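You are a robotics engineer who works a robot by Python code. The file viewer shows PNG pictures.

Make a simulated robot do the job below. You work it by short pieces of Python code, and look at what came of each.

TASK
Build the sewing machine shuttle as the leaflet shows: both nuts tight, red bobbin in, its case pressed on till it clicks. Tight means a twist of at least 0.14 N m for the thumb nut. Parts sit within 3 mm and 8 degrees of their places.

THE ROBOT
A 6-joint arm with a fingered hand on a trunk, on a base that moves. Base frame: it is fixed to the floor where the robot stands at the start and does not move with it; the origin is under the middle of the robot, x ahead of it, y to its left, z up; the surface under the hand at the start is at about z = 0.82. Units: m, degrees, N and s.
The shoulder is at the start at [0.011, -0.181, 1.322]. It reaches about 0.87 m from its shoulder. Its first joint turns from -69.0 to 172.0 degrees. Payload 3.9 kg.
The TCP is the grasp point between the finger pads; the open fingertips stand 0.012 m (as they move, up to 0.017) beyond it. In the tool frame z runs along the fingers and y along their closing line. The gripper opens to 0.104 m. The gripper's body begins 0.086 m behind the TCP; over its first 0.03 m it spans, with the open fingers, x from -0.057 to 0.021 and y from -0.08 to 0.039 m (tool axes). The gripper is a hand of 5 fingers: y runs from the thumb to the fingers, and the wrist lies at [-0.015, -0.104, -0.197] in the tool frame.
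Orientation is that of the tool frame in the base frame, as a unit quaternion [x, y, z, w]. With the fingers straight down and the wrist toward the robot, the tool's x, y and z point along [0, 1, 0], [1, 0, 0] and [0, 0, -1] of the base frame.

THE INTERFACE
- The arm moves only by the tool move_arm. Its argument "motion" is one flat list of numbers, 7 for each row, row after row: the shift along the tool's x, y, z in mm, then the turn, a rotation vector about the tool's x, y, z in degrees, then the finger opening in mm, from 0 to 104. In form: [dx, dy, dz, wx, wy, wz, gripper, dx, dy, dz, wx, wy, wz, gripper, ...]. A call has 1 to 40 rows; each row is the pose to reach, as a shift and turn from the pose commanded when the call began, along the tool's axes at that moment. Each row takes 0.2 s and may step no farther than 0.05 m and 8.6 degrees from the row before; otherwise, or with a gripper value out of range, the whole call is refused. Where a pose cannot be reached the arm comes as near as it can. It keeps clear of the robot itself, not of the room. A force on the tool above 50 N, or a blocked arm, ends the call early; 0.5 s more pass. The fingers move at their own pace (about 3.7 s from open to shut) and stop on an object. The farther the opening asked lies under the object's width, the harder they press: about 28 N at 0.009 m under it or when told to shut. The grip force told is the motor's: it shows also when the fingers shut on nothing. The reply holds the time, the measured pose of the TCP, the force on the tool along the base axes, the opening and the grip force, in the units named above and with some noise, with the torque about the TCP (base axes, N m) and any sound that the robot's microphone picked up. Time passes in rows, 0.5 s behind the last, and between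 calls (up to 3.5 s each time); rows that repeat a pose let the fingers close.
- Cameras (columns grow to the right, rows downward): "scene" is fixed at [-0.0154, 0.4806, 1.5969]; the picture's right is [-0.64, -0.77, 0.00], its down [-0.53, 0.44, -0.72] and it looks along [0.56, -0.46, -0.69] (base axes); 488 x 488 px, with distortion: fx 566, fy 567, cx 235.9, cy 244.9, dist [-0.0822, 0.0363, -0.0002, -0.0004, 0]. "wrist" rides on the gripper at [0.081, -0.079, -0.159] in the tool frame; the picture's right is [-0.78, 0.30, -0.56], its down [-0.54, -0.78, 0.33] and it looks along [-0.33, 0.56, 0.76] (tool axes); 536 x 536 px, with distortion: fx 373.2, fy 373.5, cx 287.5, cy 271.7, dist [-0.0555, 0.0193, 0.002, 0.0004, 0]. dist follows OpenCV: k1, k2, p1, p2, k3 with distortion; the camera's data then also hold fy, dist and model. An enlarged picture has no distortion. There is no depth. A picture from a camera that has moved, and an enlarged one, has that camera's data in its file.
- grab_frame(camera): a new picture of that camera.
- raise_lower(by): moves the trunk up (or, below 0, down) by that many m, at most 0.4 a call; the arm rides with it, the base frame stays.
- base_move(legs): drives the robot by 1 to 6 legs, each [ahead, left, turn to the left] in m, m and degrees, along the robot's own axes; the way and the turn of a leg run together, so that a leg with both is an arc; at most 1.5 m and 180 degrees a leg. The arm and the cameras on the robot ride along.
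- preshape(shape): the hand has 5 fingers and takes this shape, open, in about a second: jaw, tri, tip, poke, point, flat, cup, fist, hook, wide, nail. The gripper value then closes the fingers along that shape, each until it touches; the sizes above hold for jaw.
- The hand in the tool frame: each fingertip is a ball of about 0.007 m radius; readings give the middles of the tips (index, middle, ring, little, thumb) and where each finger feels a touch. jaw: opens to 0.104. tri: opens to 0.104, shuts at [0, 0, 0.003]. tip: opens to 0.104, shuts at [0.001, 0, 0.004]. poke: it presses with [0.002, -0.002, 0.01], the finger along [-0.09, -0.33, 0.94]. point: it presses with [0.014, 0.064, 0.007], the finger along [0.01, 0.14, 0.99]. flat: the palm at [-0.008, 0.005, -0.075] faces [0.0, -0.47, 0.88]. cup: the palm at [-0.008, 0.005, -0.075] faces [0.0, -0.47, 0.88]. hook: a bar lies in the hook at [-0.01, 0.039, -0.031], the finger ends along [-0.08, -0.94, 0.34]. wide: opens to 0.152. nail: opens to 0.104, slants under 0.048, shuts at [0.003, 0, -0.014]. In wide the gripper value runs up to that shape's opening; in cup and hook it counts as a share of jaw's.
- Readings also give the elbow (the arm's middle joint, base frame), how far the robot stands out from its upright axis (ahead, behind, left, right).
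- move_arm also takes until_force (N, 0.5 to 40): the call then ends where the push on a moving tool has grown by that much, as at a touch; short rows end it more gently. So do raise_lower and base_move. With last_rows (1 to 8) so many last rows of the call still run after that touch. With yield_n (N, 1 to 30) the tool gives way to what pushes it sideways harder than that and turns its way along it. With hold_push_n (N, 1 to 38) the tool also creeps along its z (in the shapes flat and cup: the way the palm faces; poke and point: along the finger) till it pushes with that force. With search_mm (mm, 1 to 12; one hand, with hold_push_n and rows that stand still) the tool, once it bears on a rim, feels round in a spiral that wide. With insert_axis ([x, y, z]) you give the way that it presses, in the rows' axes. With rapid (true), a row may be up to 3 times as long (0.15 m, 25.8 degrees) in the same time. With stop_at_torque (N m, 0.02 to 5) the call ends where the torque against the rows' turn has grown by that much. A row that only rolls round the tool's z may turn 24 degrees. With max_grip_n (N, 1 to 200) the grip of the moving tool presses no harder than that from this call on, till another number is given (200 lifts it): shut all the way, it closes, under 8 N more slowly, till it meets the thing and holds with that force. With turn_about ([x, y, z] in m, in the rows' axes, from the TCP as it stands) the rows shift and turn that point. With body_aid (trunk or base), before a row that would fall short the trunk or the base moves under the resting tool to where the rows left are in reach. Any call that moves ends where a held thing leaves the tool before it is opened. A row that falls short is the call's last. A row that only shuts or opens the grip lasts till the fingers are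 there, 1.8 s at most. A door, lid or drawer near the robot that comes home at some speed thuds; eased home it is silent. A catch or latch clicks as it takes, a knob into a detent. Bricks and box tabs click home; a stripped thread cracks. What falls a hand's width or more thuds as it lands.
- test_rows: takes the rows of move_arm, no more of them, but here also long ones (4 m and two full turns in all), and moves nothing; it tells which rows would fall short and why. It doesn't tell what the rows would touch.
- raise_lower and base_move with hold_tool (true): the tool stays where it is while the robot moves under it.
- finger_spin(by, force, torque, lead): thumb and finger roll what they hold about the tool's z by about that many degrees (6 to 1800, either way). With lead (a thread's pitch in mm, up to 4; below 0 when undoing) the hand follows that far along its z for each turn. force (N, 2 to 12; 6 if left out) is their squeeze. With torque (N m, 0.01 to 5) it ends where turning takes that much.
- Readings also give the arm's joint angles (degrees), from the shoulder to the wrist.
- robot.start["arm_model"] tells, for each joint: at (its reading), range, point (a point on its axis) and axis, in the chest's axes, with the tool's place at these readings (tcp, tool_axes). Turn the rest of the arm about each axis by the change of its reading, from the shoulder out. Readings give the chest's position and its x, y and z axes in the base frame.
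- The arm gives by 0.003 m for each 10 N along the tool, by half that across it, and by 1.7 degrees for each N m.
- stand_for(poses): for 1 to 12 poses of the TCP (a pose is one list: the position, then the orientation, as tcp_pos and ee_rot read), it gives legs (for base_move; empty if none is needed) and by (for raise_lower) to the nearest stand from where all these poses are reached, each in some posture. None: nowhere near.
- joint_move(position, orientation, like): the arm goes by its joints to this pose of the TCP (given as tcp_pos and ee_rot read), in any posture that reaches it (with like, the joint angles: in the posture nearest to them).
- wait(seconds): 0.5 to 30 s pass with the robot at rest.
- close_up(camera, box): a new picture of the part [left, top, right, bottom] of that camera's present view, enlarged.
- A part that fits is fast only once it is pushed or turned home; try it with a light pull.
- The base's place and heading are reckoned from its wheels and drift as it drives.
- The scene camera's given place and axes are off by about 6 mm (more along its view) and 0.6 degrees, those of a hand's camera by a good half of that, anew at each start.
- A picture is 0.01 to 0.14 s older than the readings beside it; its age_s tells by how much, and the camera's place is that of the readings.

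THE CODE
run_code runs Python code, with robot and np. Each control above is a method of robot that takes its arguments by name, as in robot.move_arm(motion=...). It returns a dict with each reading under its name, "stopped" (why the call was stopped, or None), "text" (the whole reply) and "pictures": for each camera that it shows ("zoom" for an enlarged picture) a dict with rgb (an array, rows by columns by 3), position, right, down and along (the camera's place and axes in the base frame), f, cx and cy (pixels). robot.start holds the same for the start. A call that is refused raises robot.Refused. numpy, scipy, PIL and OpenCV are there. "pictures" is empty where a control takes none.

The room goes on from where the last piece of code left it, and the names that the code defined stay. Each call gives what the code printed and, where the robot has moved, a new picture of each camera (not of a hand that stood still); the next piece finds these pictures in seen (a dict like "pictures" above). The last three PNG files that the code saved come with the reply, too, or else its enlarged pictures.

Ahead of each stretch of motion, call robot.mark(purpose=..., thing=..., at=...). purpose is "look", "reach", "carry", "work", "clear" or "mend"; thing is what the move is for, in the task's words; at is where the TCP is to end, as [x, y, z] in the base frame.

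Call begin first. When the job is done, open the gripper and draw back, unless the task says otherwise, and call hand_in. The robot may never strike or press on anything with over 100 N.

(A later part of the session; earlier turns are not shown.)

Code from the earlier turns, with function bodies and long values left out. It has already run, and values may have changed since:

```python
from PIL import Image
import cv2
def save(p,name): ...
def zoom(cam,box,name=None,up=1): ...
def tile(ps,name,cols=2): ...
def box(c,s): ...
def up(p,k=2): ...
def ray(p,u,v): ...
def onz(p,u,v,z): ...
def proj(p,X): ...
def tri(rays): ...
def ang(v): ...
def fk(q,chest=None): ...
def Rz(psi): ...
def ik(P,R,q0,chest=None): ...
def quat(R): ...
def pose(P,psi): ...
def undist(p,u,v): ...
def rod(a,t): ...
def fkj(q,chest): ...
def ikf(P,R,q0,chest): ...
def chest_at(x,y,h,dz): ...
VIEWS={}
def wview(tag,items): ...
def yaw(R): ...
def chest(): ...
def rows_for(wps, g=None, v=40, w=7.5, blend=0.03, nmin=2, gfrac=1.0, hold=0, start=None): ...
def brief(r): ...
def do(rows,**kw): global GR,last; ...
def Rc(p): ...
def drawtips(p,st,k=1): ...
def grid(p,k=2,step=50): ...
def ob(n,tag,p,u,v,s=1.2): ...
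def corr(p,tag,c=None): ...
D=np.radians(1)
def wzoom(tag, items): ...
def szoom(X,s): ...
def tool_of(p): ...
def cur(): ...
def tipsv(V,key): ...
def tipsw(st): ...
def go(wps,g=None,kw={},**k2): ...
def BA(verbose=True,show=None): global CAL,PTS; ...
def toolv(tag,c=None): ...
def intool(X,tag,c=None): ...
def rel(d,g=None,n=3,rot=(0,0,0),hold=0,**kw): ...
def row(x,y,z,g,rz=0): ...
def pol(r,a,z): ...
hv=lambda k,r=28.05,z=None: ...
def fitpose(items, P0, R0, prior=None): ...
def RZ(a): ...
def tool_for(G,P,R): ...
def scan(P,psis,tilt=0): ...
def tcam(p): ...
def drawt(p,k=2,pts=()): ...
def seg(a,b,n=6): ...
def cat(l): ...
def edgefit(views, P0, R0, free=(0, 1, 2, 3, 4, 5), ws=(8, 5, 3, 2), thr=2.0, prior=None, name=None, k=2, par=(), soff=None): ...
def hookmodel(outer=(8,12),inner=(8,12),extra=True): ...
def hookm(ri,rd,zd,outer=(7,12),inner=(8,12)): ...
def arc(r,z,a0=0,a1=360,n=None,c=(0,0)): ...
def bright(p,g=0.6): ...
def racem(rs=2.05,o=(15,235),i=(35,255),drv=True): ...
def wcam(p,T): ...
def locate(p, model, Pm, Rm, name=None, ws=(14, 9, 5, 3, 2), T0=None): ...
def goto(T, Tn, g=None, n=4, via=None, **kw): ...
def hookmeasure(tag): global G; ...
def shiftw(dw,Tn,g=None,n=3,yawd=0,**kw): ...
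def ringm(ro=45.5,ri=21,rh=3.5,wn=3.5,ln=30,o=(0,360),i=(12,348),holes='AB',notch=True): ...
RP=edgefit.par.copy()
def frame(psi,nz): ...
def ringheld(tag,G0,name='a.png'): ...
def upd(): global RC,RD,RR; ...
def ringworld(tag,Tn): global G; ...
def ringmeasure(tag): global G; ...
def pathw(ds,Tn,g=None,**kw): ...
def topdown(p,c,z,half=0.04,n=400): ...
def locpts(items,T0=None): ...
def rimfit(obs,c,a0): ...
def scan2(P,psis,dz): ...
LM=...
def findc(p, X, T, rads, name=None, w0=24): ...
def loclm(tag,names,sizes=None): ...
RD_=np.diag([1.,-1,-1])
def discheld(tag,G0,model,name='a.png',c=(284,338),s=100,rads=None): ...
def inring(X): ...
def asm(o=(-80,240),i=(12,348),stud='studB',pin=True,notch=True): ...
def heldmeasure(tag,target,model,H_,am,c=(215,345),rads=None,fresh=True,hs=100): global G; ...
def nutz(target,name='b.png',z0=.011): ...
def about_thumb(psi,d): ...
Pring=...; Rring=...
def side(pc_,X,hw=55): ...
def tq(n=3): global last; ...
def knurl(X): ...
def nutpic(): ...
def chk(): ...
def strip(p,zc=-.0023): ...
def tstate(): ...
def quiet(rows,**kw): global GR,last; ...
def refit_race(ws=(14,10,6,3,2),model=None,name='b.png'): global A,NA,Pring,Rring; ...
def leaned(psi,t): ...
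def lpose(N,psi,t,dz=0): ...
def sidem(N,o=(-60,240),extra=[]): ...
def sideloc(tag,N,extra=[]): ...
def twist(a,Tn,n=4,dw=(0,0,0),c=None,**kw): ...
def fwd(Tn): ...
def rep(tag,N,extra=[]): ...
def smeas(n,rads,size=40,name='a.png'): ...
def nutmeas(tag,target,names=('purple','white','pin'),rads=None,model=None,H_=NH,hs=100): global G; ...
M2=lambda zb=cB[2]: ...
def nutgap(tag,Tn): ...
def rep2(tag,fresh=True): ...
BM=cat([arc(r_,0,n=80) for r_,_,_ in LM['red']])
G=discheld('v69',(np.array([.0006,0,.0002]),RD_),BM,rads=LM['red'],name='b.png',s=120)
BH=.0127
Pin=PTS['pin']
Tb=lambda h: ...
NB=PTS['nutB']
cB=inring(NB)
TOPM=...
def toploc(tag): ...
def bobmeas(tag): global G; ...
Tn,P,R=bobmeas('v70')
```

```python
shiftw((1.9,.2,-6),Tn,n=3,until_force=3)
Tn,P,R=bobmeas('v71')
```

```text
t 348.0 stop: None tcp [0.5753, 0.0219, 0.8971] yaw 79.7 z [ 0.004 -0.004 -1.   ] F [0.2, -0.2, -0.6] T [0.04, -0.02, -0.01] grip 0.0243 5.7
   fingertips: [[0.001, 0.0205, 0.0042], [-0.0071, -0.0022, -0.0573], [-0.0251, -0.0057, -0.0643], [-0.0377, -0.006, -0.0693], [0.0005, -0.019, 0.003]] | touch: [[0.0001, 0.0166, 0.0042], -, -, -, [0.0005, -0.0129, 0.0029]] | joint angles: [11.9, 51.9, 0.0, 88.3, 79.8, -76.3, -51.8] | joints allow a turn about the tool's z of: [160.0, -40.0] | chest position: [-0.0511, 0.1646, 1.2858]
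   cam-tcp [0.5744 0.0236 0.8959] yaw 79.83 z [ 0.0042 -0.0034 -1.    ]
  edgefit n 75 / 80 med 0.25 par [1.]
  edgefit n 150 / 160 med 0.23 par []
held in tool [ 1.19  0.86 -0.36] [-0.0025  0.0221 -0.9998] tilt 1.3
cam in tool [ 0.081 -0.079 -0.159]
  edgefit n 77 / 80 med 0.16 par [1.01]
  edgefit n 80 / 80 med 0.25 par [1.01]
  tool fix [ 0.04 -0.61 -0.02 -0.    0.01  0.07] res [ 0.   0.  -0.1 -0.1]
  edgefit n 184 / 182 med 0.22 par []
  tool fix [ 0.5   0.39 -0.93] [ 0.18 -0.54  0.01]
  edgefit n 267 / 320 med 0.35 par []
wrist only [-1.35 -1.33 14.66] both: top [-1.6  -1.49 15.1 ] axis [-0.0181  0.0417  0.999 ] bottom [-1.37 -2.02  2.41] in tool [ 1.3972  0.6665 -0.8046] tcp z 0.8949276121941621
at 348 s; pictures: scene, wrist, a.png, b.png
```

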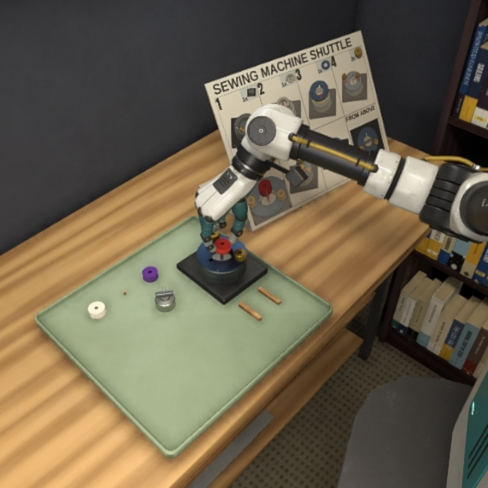

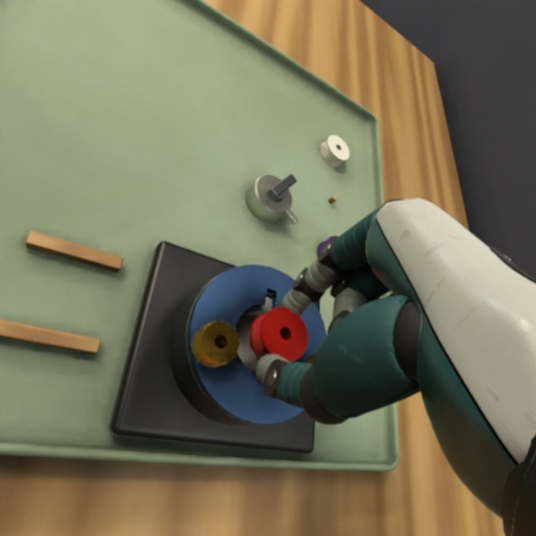

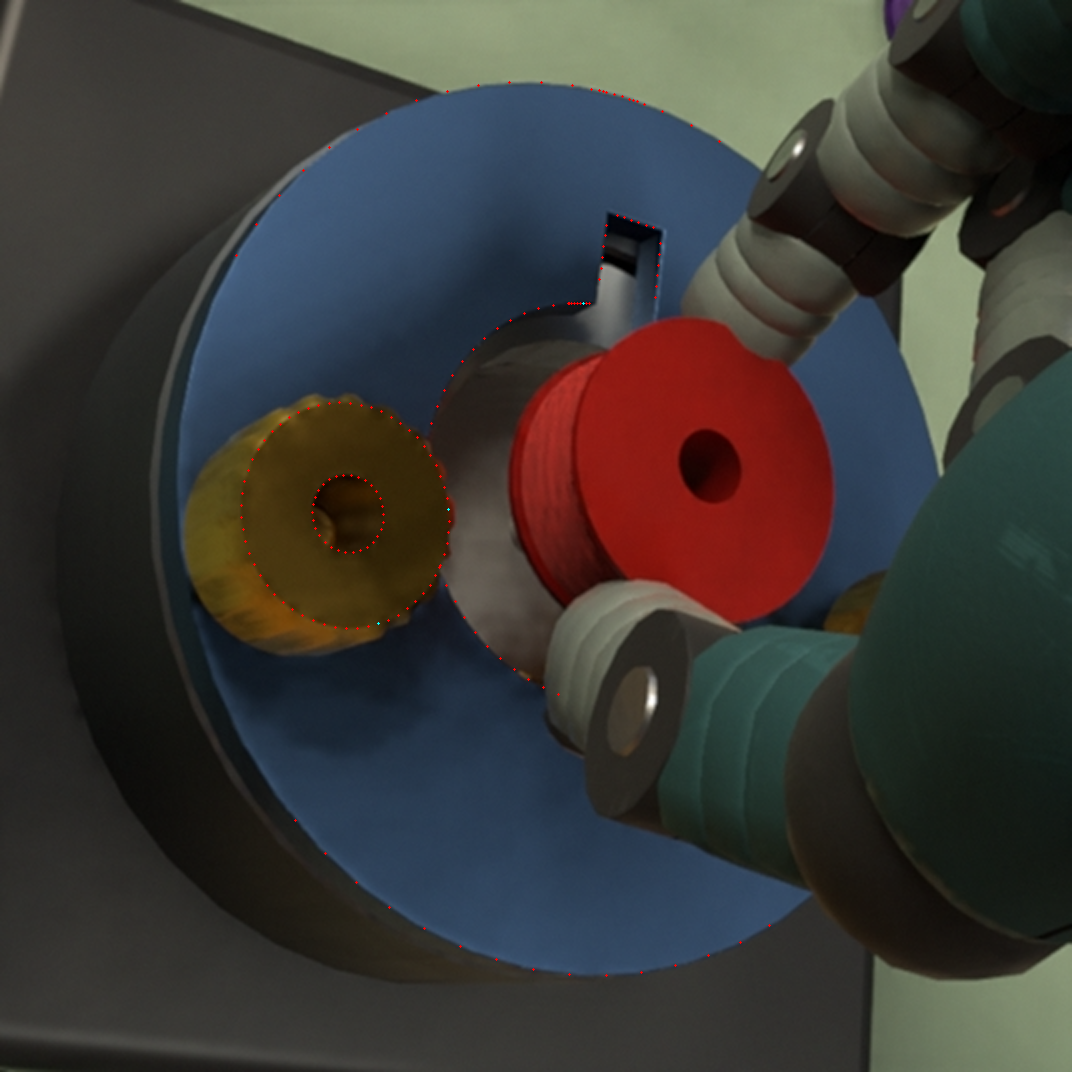

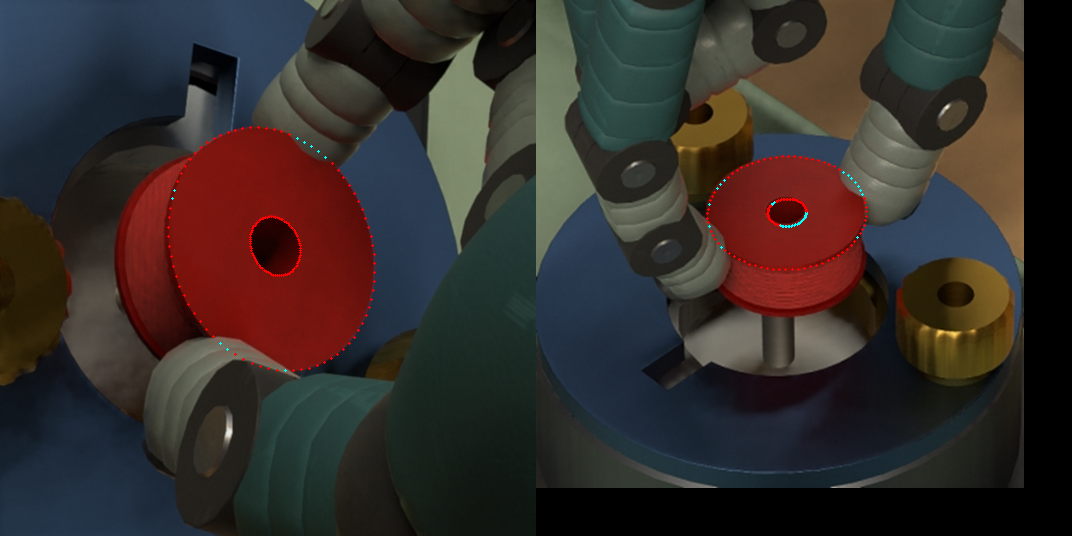

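```python
pathw([(1.3,1.6,-.3),(1.3,1.6,-1.5),(1.3,1.6,-3.3),(1.3,1.6,-5.2),(1.3,1.6,-7.2)],Tn,until_force=2.5)
Tn,P,R=bobmeas('v72')
```

```text
t 349.4 stop: None tcp [0.5776, 0.0241, 0.8902] yaw 79.7 z [ 0.004 -0.004 -1.   ] F [-0.5, 0.7, -0.3] T [-0.03, -0.01, 0.02] grip 0.0243 5.9
   fingertips: [[0.001, 0.0205, 0.0042], [-0.0071, -0.0022, -0.0573], [-0.0251, -0.0057, -0.0643], [-0.0377, -0.006, -0.0693], [0.0005, -0.019, 0.003]] | touch: [[-0.001, 0.0156, 0.004], -, -, -, [0.0016, -0.013, 0.003]] | joint angles: [12.6, 50.6, 0.0, 86.9, 78.7, -76.6, -52.8] | joints allow a turn about the tool's z of: [170.0, -50.0] | chest position: [-0.051, 0.1647, 1.2858]
   cam-tcp [0.5759 0.0247 0.89  ]
  edgefit n 76 / 80 med 0.23 par [0.99]
  edgefit n 151 / 160 med 0.22 par []
held in tool [ 1.28  0.77 -0.58] [-0.0071  0.0267 -0.9996] tilt 1.6
cam in tool [ 0.081 -0.079 -0.159]
  edgefit n 77 / 80 med 0.2 par [1.01]
  edgefit n 80 / 80 med 0.24 par [1.]
  tool fix [ 0.28 -0.76  0.11 -0.02  0.04  0.18] res [ 0.1  0.1 -0.2 -0.2]
  edgefit n 183 / 182 med 0.25 par []
  tool fix [ 0.9   0.69 -1.74] [ 0.38 -0.47  0.02]
  edgefit n 301 / 320 med 0.26 par []
wrist only [ 0.67 -0.22  8.29] both: top [ 0.7  -0.17  8.14] axis [-0.004   0.0215  0.9998] bottom [ 0.75 -0.45 -4.55] in tool [ 1.2609  0.8179 -0.4293] tcp z 0.8883460601734844
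at 349 s; pictures: scene, wrist, a.png, b.png
```

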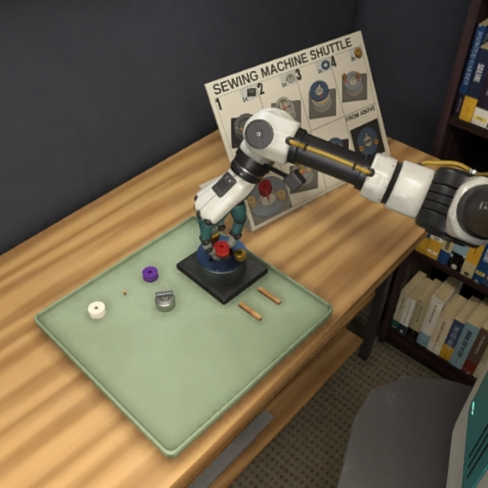

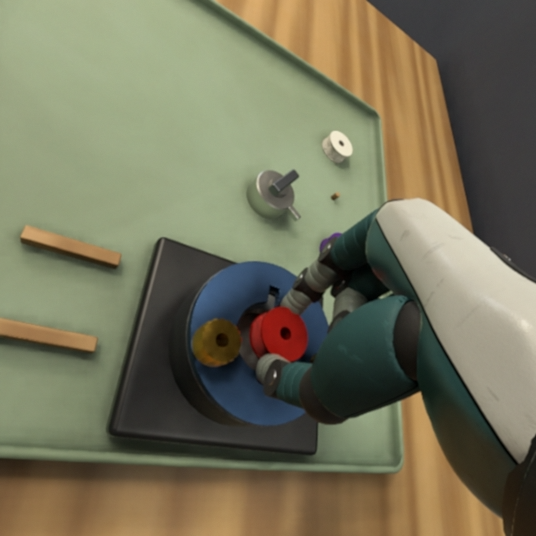

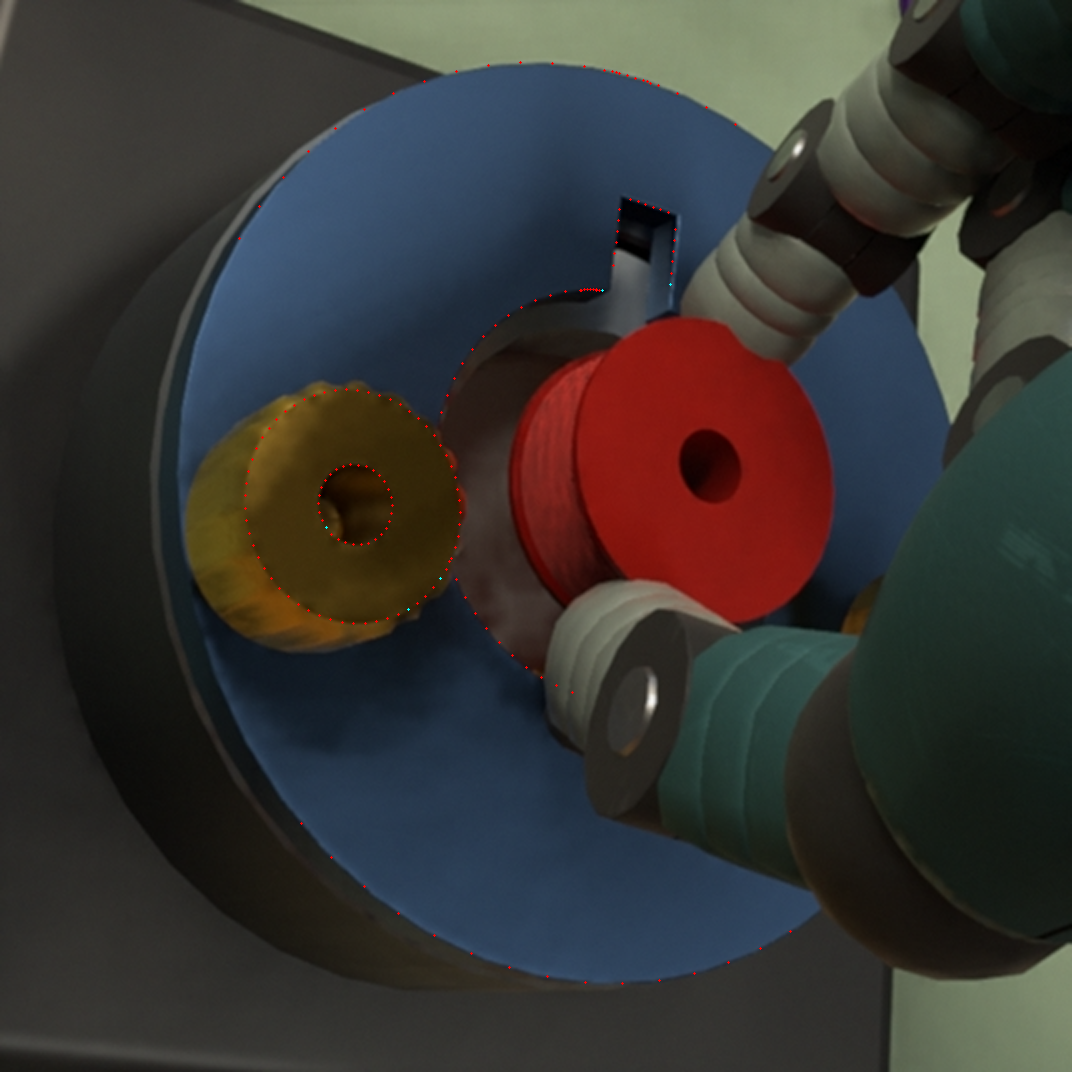

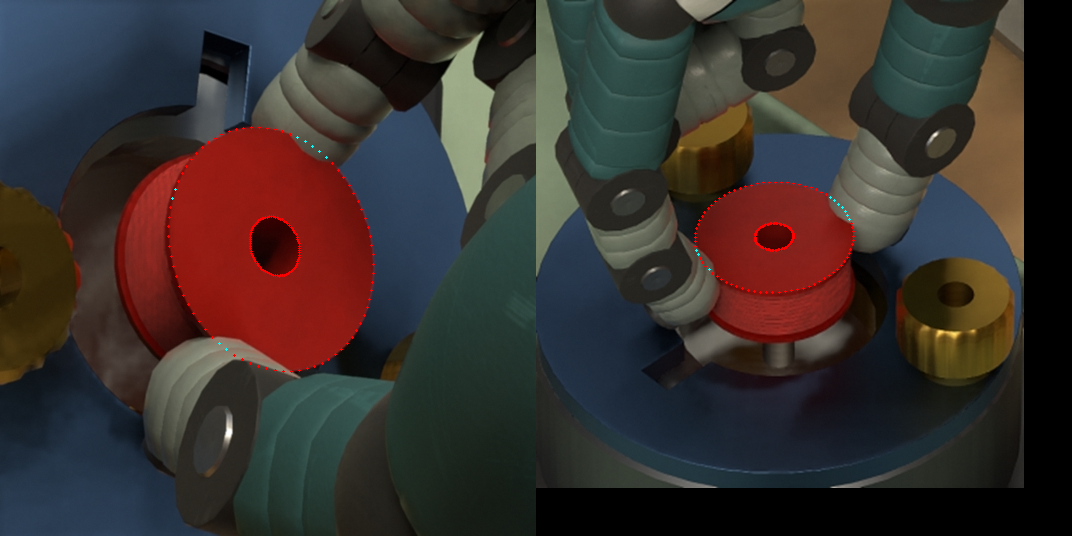

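```python
pathw([(-.5,.3,-.9),(-.5,.3,-1.8)],Tn,until_force=2.5)
robot.mark(purpose='clear',thing='red bobbin',at=[float(x) for x in Pin+[0,0,.035]])
pathw([(0,0,0),(0,0,0),(0,0,0),(0,0,3),(0,0,14),(0,0,27)],Tn,g=35)
CC=np.array([.5725,.1555,.848])
wzoom('v73',{'case':(CC,100),'race':(Pring,150)});VIEWS['v73']['T']=loclm('v73',['nutB','white'])
VIEWS['v73']['s']=szoom(CC,42)
tile([up(VIEWS['v73']['case'],2),up(VIEWS['v73']['s'],2)],'a.png')
tile([VIEWS['v73']['race'],szoom(Pring,55)],'b.png')
```

```text
t 350.0 stop: None tcp [0.5778, 0.0252, 0.8896] yaw 79.7 z [ 0.004 -0.004 -1.   ] F [-0.1, -0.3, 0.4] T [-0.02, -0.04, 0.03] grip 0.0243 5.3
   fingertips: [[0.001, 0.0205, 0.0042], [-0.0071, -0.0022, -0.0573], [-0.0251, -0.0057, -0.0643], [-0.0377, -0.006, -0.0693], [0.0005, -0.019, 0.003]] | touch: [[-0.0003, 0.0159, 0.0038], -, -, -, [0.0008, -0.0124, 0.0032]] | joint angles: [12.7, 50.5, 0.0, 86.8, 78.6, -76.6, -53.0] | joints allow a turn about the tool's z of: [170.0, -50.0] | chest position: [-0.0511, 0.1647, 1.2858]
   cam-tcp [0.578  0.0244 0.8882]
t 352.2 stop: None tcp [0.5774, 0.024, 0.9152] yaw 79.7 z [ 0.006 -0.005 -1.   ] F [-0.1, -0.4, 0.0] T [0.0, 0.0, -0.01] grip 0.0337 0.0
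   fingertips: [[0.0004, 0.025, 0.0046], [-0.0093, -0.004, -0.047], [-0.025, -0.0068, -0.0545], [-0.0365, -0.0079, -0.062], [-0.0001, -0.0248, 0.0025]] | joint angles: [12.4, 53.5, 0.0, 89.9, 80.9, -77.0, -49.9] | joints allow a turn about the tool's z of: [160.0, -40.0] | chest position: [-0.0513, 0.1646, 1.2859]
   cam-tcp [0.5769 0.024  0.9143]
cam in tool [ 0.081 -0.079 -0.159]
cam in tool [ 0.081 -0.079 -0.159]
  edgefit n 77 / 80 med 0.21 par [1.01]
  edgefit n 80 / 80 med 0.24 par [1.01]
  tool fix [-0.86 -0.03 -0.18 -0.02  0.04  0.16] res [ 0.1  0.1 -0.2 -0.1]
at 352 s; pictures: scene, wrist, b.png
```

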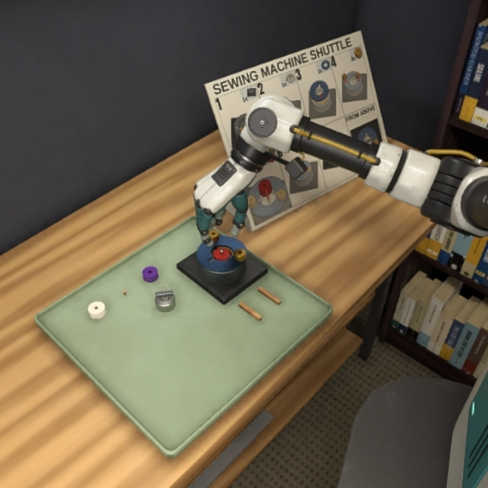

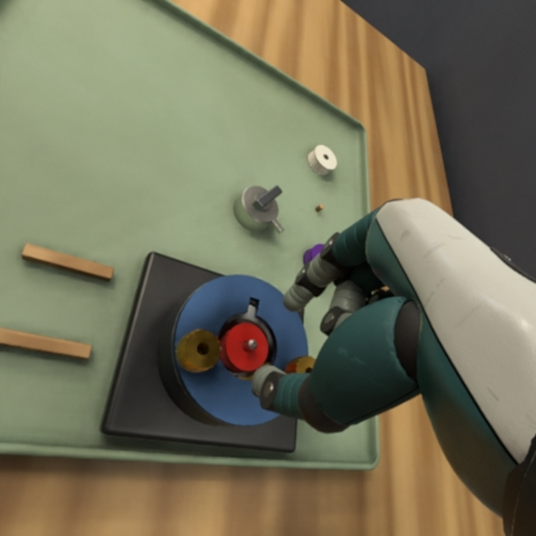

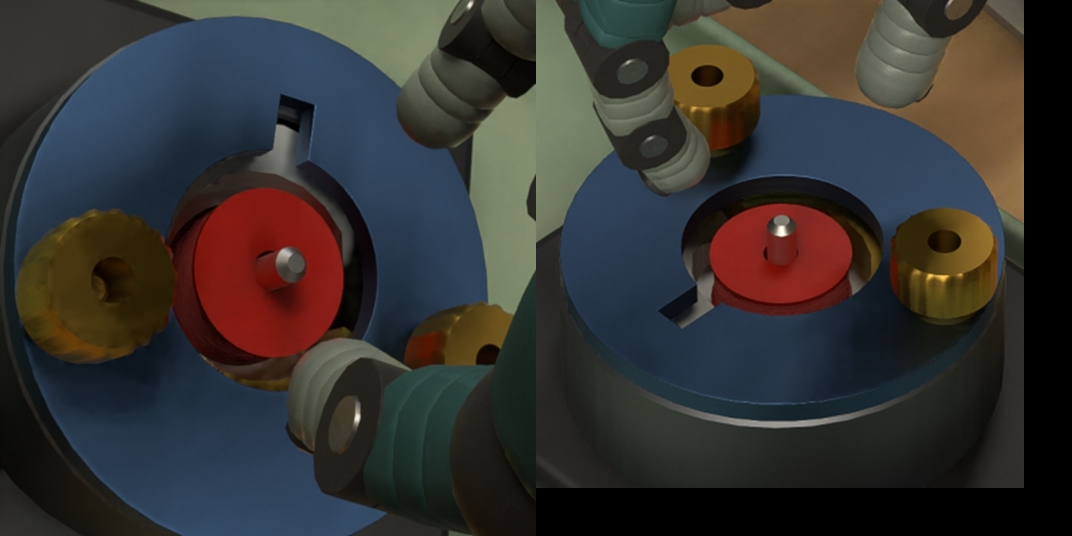

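```python
T=VIEWS['v73']['T'];s=szoom(Pring,55)
m=arc(14.5,0,n=80)
P,R=edgefit([(wcam(VIEWS['v73']['race'],T),m),(corr(s,'s'),m)],np.r_[Pin[:2],.8709],np.eye(3),free=(0,1,2,3,4),ws=(10,6,3,2));print(P,(P-Pin)*1e3,R[:,2]);PBOB=P
Image.fromarray(up(VIEWS['v73']['case'],2)).save('a.png');Image.fromarray(up(VIEWS['v73']['s'],2)).save('b.png')
f=VIEWS['v57']['full']['rgb'][20:140,200:320];g=VIEWS['v48']['full']['rgb'][0:240,0:240]
tile([cv2.resize(f,(536,536),interpolation=cv2.INTER_CUBIC),cv2.resize(g,(536,536),interpolation=cv2.INTER_CUBIC)],'c.png')
```

```text
edgefit n 160 / 160 med 0.23 par []
[0.5755 0.0259 0.8714] [ 0.1834  0.0688 -9.2668] [-0.0095 -0.0014  1.    ]
at 352 s; pictures: a.png, b.png, c.png
```

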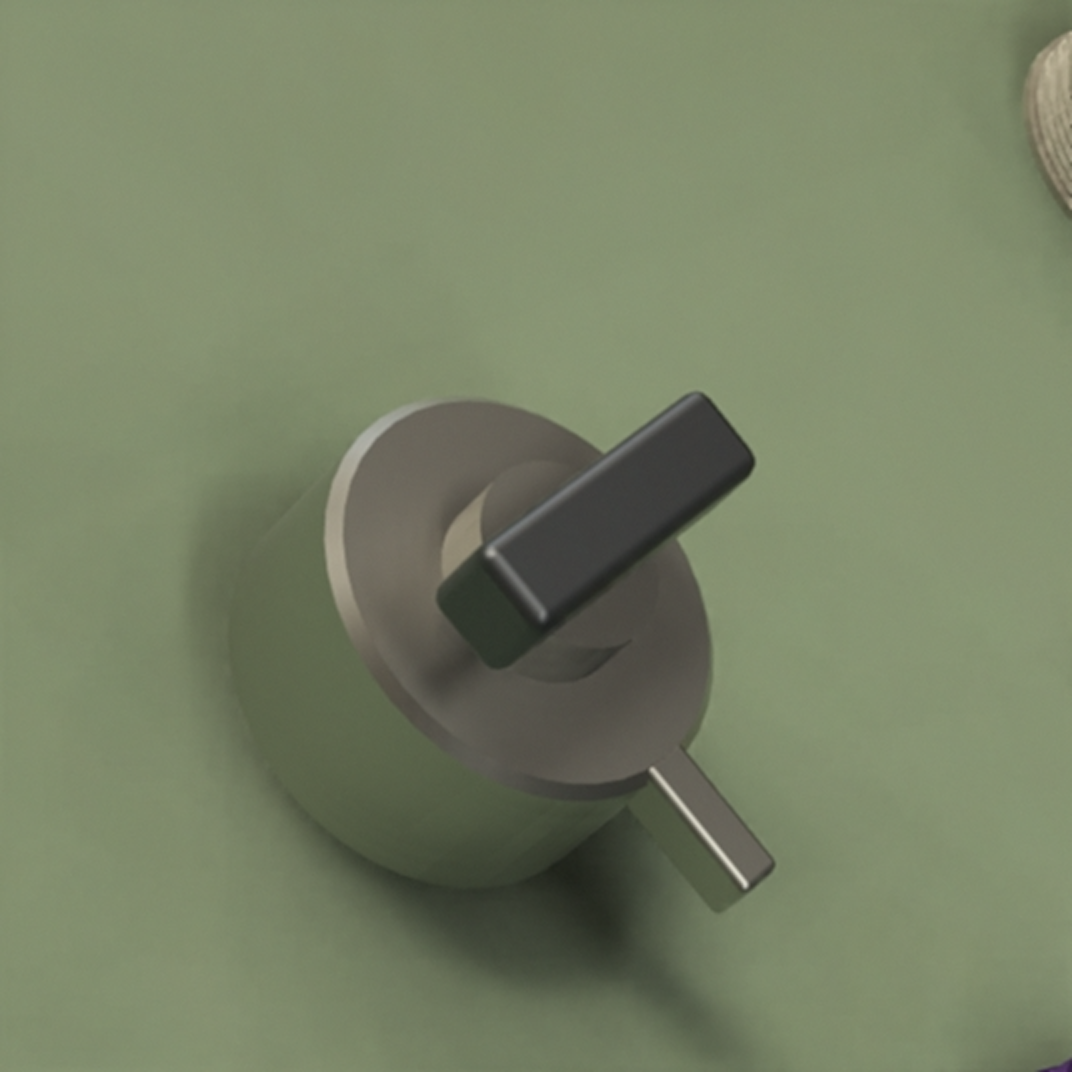

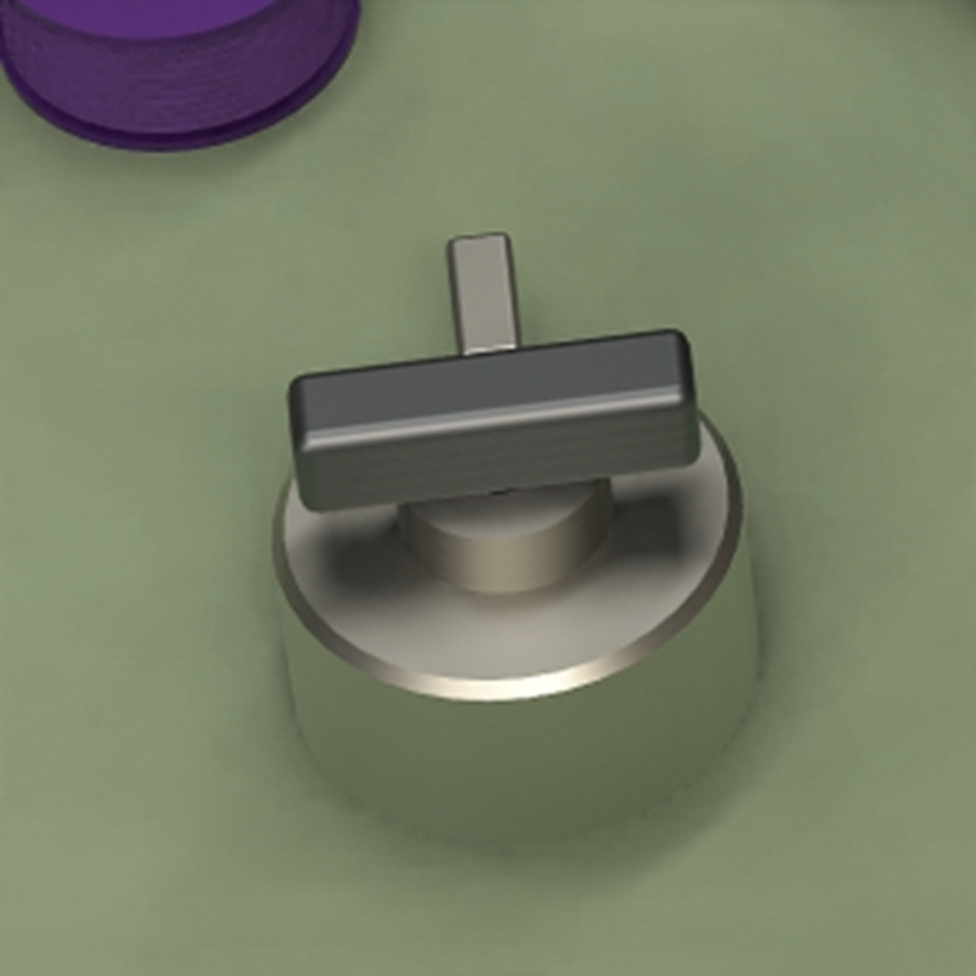

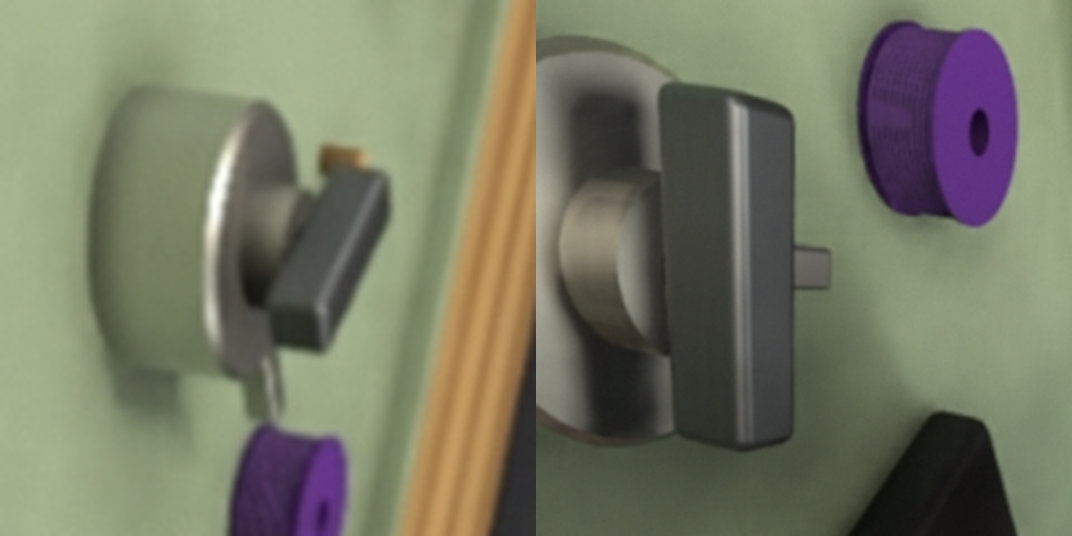

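```python
qw=wcam(VIEWS['v73']['case'],T);qs=corr(VIEWS['v73']['s'],'s')
def t2(a,b): 
    X,e=tri([ray(qw,a[0]/2-.25,a[1]/2-.25),ray(qs,b[0]/2-.25,b[1]/2-.25)]);print(X,np.round(np.array(e)*1e3,2));return X
cs=[t2((490,550),(682,395)),t2((545,620),(679,333)),t2((752,462),(301,378)),t2((697,395),(306,442))]
tb=[t2((746,888),(508,235)),t2((773,864),(451,240))]
print(np.mean(cs,0),ang(cs[3]-cs[0]),np.linalg.norm(cs[3]-cs[0]),np.linalg.norm(cs[1]-cs[0]))
sg=lambda a,b:seg(np.array(a,float)*1e-3,np.array(b,float)*1e-3)
def cw(rl,rh,zh,tw,tl,ro): return cat([arc(rl,0,95,345),arc(rh,zh,130,225),arc(rh,zh,305,345),arc(rh,0,300,335),arc(rh,0,170,230),sg((18,tw,-.5),(tl-1,tw,-.5)),sg((tl,-1.7,-.5),(tl,1.7,-.5)),arc(ro,-1,160,330)])
def cs_(rl,rh,zh,tw,tl,ro): return cat([arc(rl,0,80,300),arc(rh,zh,130,250),arc(rh,0,130,240),sg((18,tw,-.5),(tl-1,tw,-.5)),sg((18,-tw,-.5),(tl-1,-tw,-.5)),sg((tl,-1.7,-.5),(tl,1.7,-.5)),arc(ro,-1,90,270)])
C0=np.r_[np.mean(cs,0)[:2],tb[0][2]]
PC,RCs=edgefit([(qw,cw),(qs,cs_)],C0,RZ(-30),free=(0,1,2,5),par=(16.7,8,5.5,2.3,29,17.7),name='a.png',k=1,ws=(8,5,3,2));CP=edgefit.par
print(PC,ang(RCs[:,0]))
for z in(-16,-17,-18): print(z,proj(qw,PC+RCs@np.array([np.cos(250*D)*CP[5],np.sin(250*D)*CP[5],z])*1e-3)*2,proj(qs,PC+RCs@np.array([-CP[5],0,z])*1e-3)*2)
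for z in(5,6,7): print(z,proj(qs,PC+RCs@np.array([-4,0,z])*1e-3)*2)
for z in(-3,-4,-5): print(z,proj(qw,PC+RCs@np.array([CP[4],-CP[3],z])*1e-3)*2)
```

```text
[0.5633 0.1437 0.858 ] [0.01 0.01]
[0.5687 0.1403 0.858 ] [0.13 0.13]
[0.5826 0.1646 0.8579] [0.01 0.01]
[0.5769 0.1678 0.8579] [0.13 0.13]
[0.5966 0.1381 0.8438] [0.13 0.13]
[0.5988 0.1418 0.8436] [0.05 0.05]
[0.5728 0.1541 0.858 ] 60.645431955744755 0.027747209756646025 0.0063829914979932345
  edgefit n 266 / 287 med 0.24 par [16.61  8.06  6.03  1.97 28.94 17.64]
[0.5729 0.1542 0.844 ] -29.716903521314187
-16 [[256.802  716.0284]] [[541.8749 828.1379]]
-17 [[251.0803 721.6281]] [[542.9517 836.7804]]
-18 [[245.3865 727.2005]] [[544.027  845.4108]]
5 [[504.6407 506.5423]]
6 [[503.5312 497.6212]]
7 [[502.4201 488.6875]]
-3 [[729.7964 904.58  ]]
-4 [[723.0052 909.6548]]
-5 [[716.2468 914.7052]]
at 352 s; pictures: a.png
```

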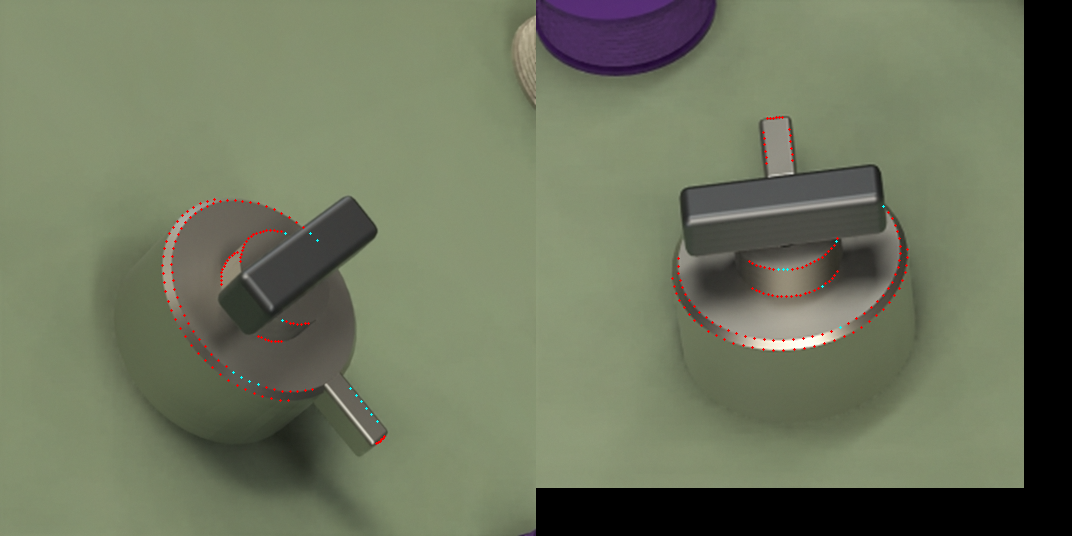

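```python
ac=ang(RCs[:,0])
Tg=(PC+[0,0,.0155]-Rz(ac)@[.0007,0,0],Rz(ac))
robot.mark(purpose='reach',thing='bobbin case',at=[float(x) for x in Tg[0]])
go([(Tg[0]+[0,-.005,.052],ac+3),(Tg[0]+[0,0,.016],ac)],g=17,blend=.02)
Tn=cur();print((PC-Tn[0])@Tn[1]*1e3)
wzoom('v74',{'case':(PC+[0,0,.004],130)});Image.fromarray(up(VIEWS['v74']['case'],2)).save('a.png')
```

```text
rows 18 margin 24.5
t 356.2 stop: None tcp [0.5715, 0.1552, 0.8774] yaw -29.5 z [-0.005 -0.003 -1.   ] F [0.3, -0.7, 0.0] T [0.02, 0.02, -0.02] grip 0.0166 0.1
   fingertips: [[0.0003, 0.015, 0.0044], [-0.0093, -0.004, -0.047], [-0.025, -0.0068, -0.0545], [-0.0361, -0.0081, -0.0618], [-0.0003, -0.0173, 0.003]] | joint angles: [20.4, 1.3, 0.0, 87.6, -30.1, -87.2, 55.7] | joints allow a turn about the tool's z of: [70.0, -180.0] | chest position: [-0.0536, 0.1657, 1.2866]
   cam-tcp [0.571  0.1541 0.8769] err mm [-1.5  0.6  1.5] yaw -29.45 z [-0.0038 -0.0005 -1.    ]
[ 1.0193  1.7002 32.954 ]
cam in tool [ 0.081 -0.079 -0.159]
at 356 s; pictures: scene, wrist, a.png
```

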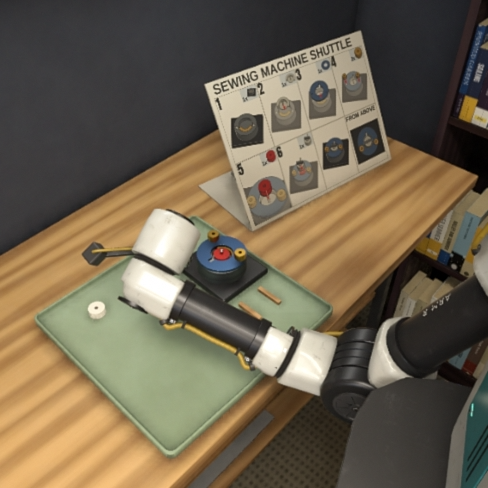

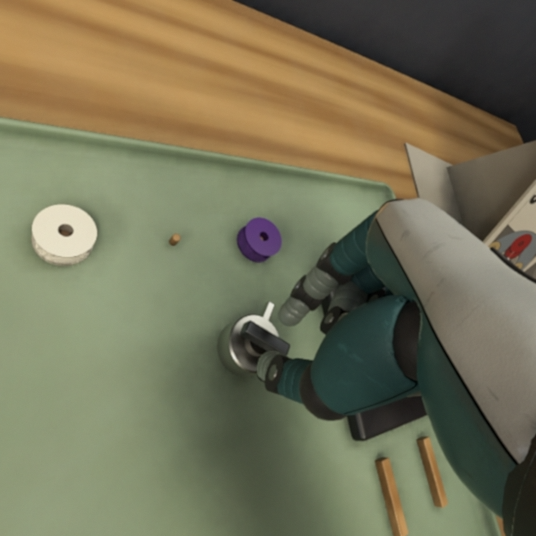

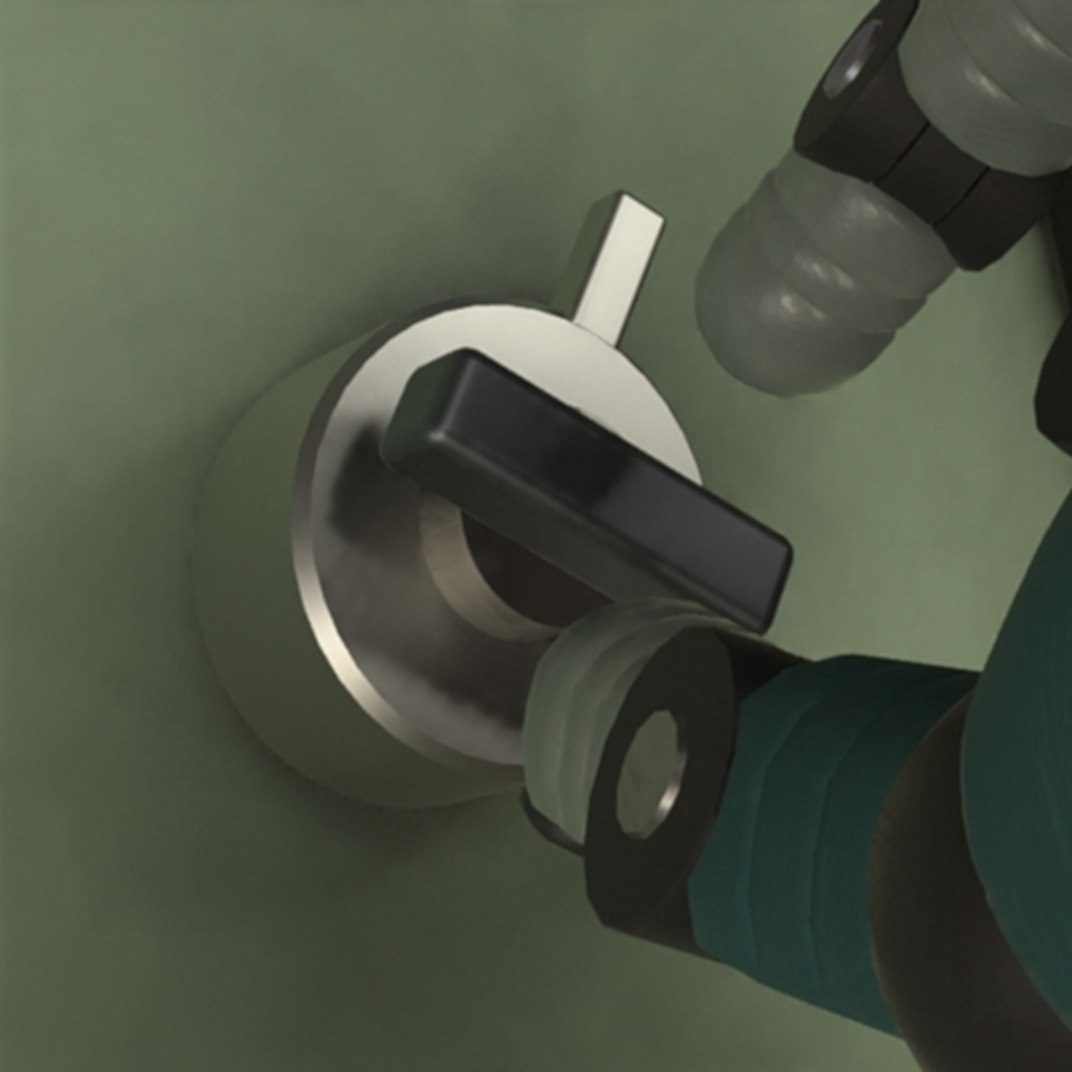

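```python
Tn=loclm('v74',['purple','white']);print((PC-Tn[0])@Tn[1]*1e3)
def cm(bw=3.3,bl=14.3,bz=14.,tw=1.97,tl=28.7): return cat([arc(16.61,0,-40,-10),arc(16.61,0,10,170,n=50),arc(17.64,-1,60,165,n=30),arc(8.06,6.03,110,170),arc(8.06,0,90,170),sg((18,tw,0),(tl-1,tw,0)),sg((18,-tw,0),(tl-1,-tw,0)),sg((tl,-1.5,0),(tl,1.5,0)),sg((bw,-13,bz),(bw,13,bz)),sg((-2.5,-bl,bz),(2.5,-bl,bz))])
P,R=edgefit([(wcam(VIEWS['v74']['case'],Tn),lambda a,b,c,d:cm(a,b,14.,c,d))],PC,RCs,free=(0,1,5),par=(3.3,14.3,1.97,28.7),name='a.png',ws=(6,4,2));print((P-PC)*1e3,ang(R[:,0]))
a,b,c,d=edgefit.par;CM=cm(a,b,14.,c,d);print((P-Tn[0])@Tn[1]*1e3)
```

```text
cam in tool [ 0.081 -0.079 -0.159]
  edgefit n 80 / 80 med 0.22 par [1.]
  edgefit n 80 / 80 med 0.03 par [1.01]
  tool fix [-0.85  1.04 -0.76 -0.02  0.01  0.06] res [-0.  -0.1 -0.   0.1]
[ 0.5363  2.9494 32.1927]
  edgefit n 144 / 146 med 0.24 par [ 3.57 14.56  1.96 28.3 ]
[-0.2158  0.5269  0.    ] -29.141960961501102
[ 0.8894  2.5028 32.1931]
at 356 s; pictures: a.png
```

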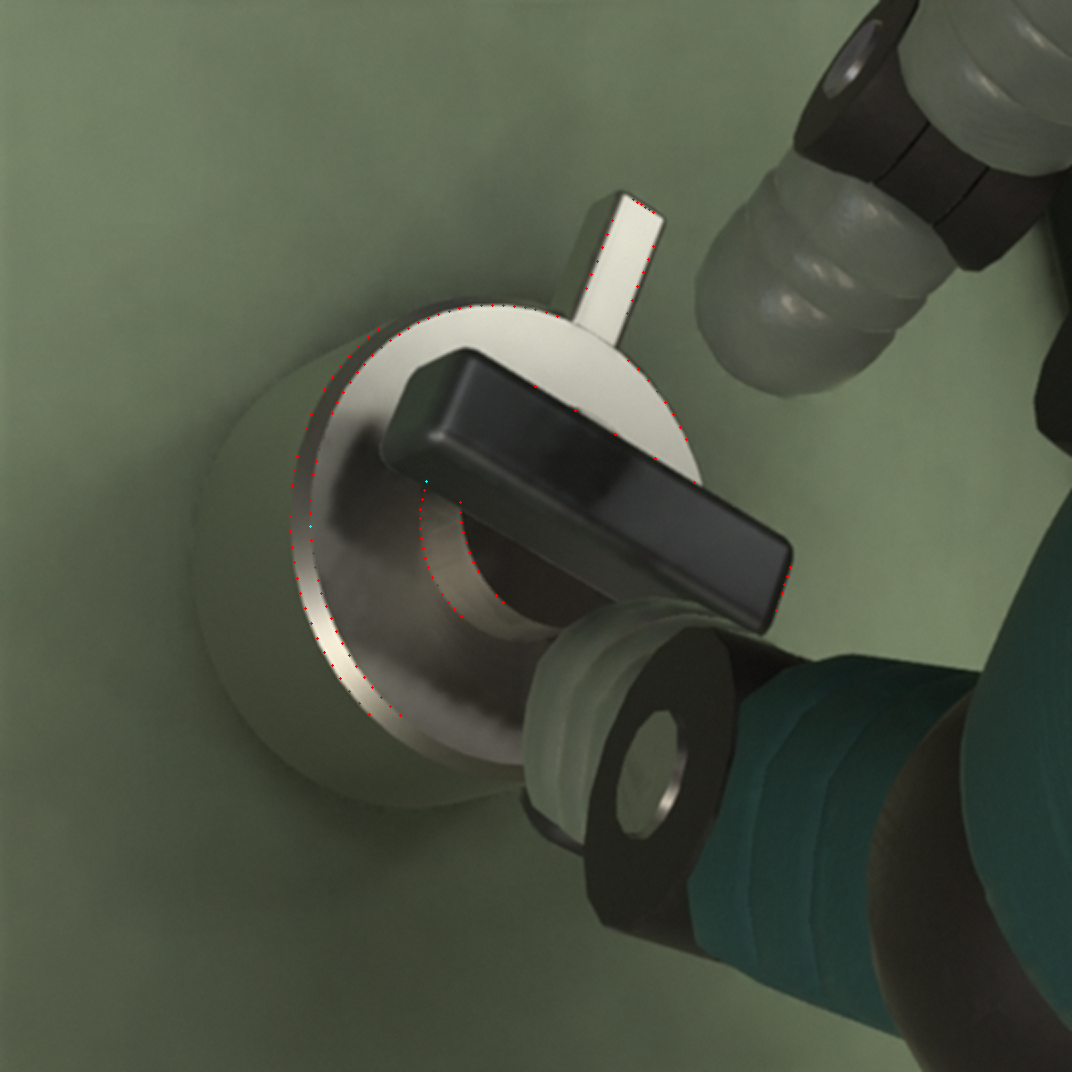

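```python
PC,RCs=P,R
do([row(.2,1.3,2,17),row(.2,2.1,7,17),row(.2,2.1,12,17),row(.2,2.1,15.7,17)],until_force=4)
Tn=loclm('v75',['purple','white']);print((PC-Tn[0])@Tn[1]*1e3)
wzoom('v75',{'case':(PC+[0,0,.004],130)})
P,R=edgefit([(wcam(VIEWS['v75']['case'],Tn),CM)],PC,RCs,free=(0,1,5),name='a.png',ws=(6,4,2));print((P-PC)*1e3,ang(R[:,0]));print((P-Tn[0])@Tn[1]*1e3)
```

```text
t 357.5 stop: None tcp [0.5741, 0.1532, 0.8622] yaw -29.5 z [-0.005 -0.003 -1.   ] F [1.1, 0.9, -1.0] T [-0.04, -0.04, 0.01] grip 0.0166 0.1
   fingertips: [[0.0003, 0.015, 0.0044], [-0.0093, -0.004, -0.047], [-0.025, -0.0068, -0.0545], [-0.0361, -0.0081, -0.0618], [-0.0003, -0.0173, 0.003]] | joint angles: [20.0, 1.9, 0.0, 85.2, -29.6, -84.7, 57.0] | joints allow a turn about the tool's z of: [100.0, -170.0] | chest position: [-0.0535, 0.1657, 1.2866]
cam in tool [ 0.081 -0.079 -0.159]
  edgefit n 80 / 80 med 0.22 par [1.]
  edgefit n 80 / 80 med 0.03 par [1.]
  tool fix [-1.13  1.37 -0.03 -0.    0.    0.02] res [ 0.   0.  -0.1  0. ]
[ 1.2536 -1.729  17.0116]
cam in tool [ 0.081 -0.079 -0.159]
  edgefit n 134 / 146 med 0.24 par []
[ 0.0166 -0.1424  0.    ] -29.080457371442385
[ 1.1375 -1.6449 17.0115]
at 358 s; pictures: scene, wrist, a.png
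```

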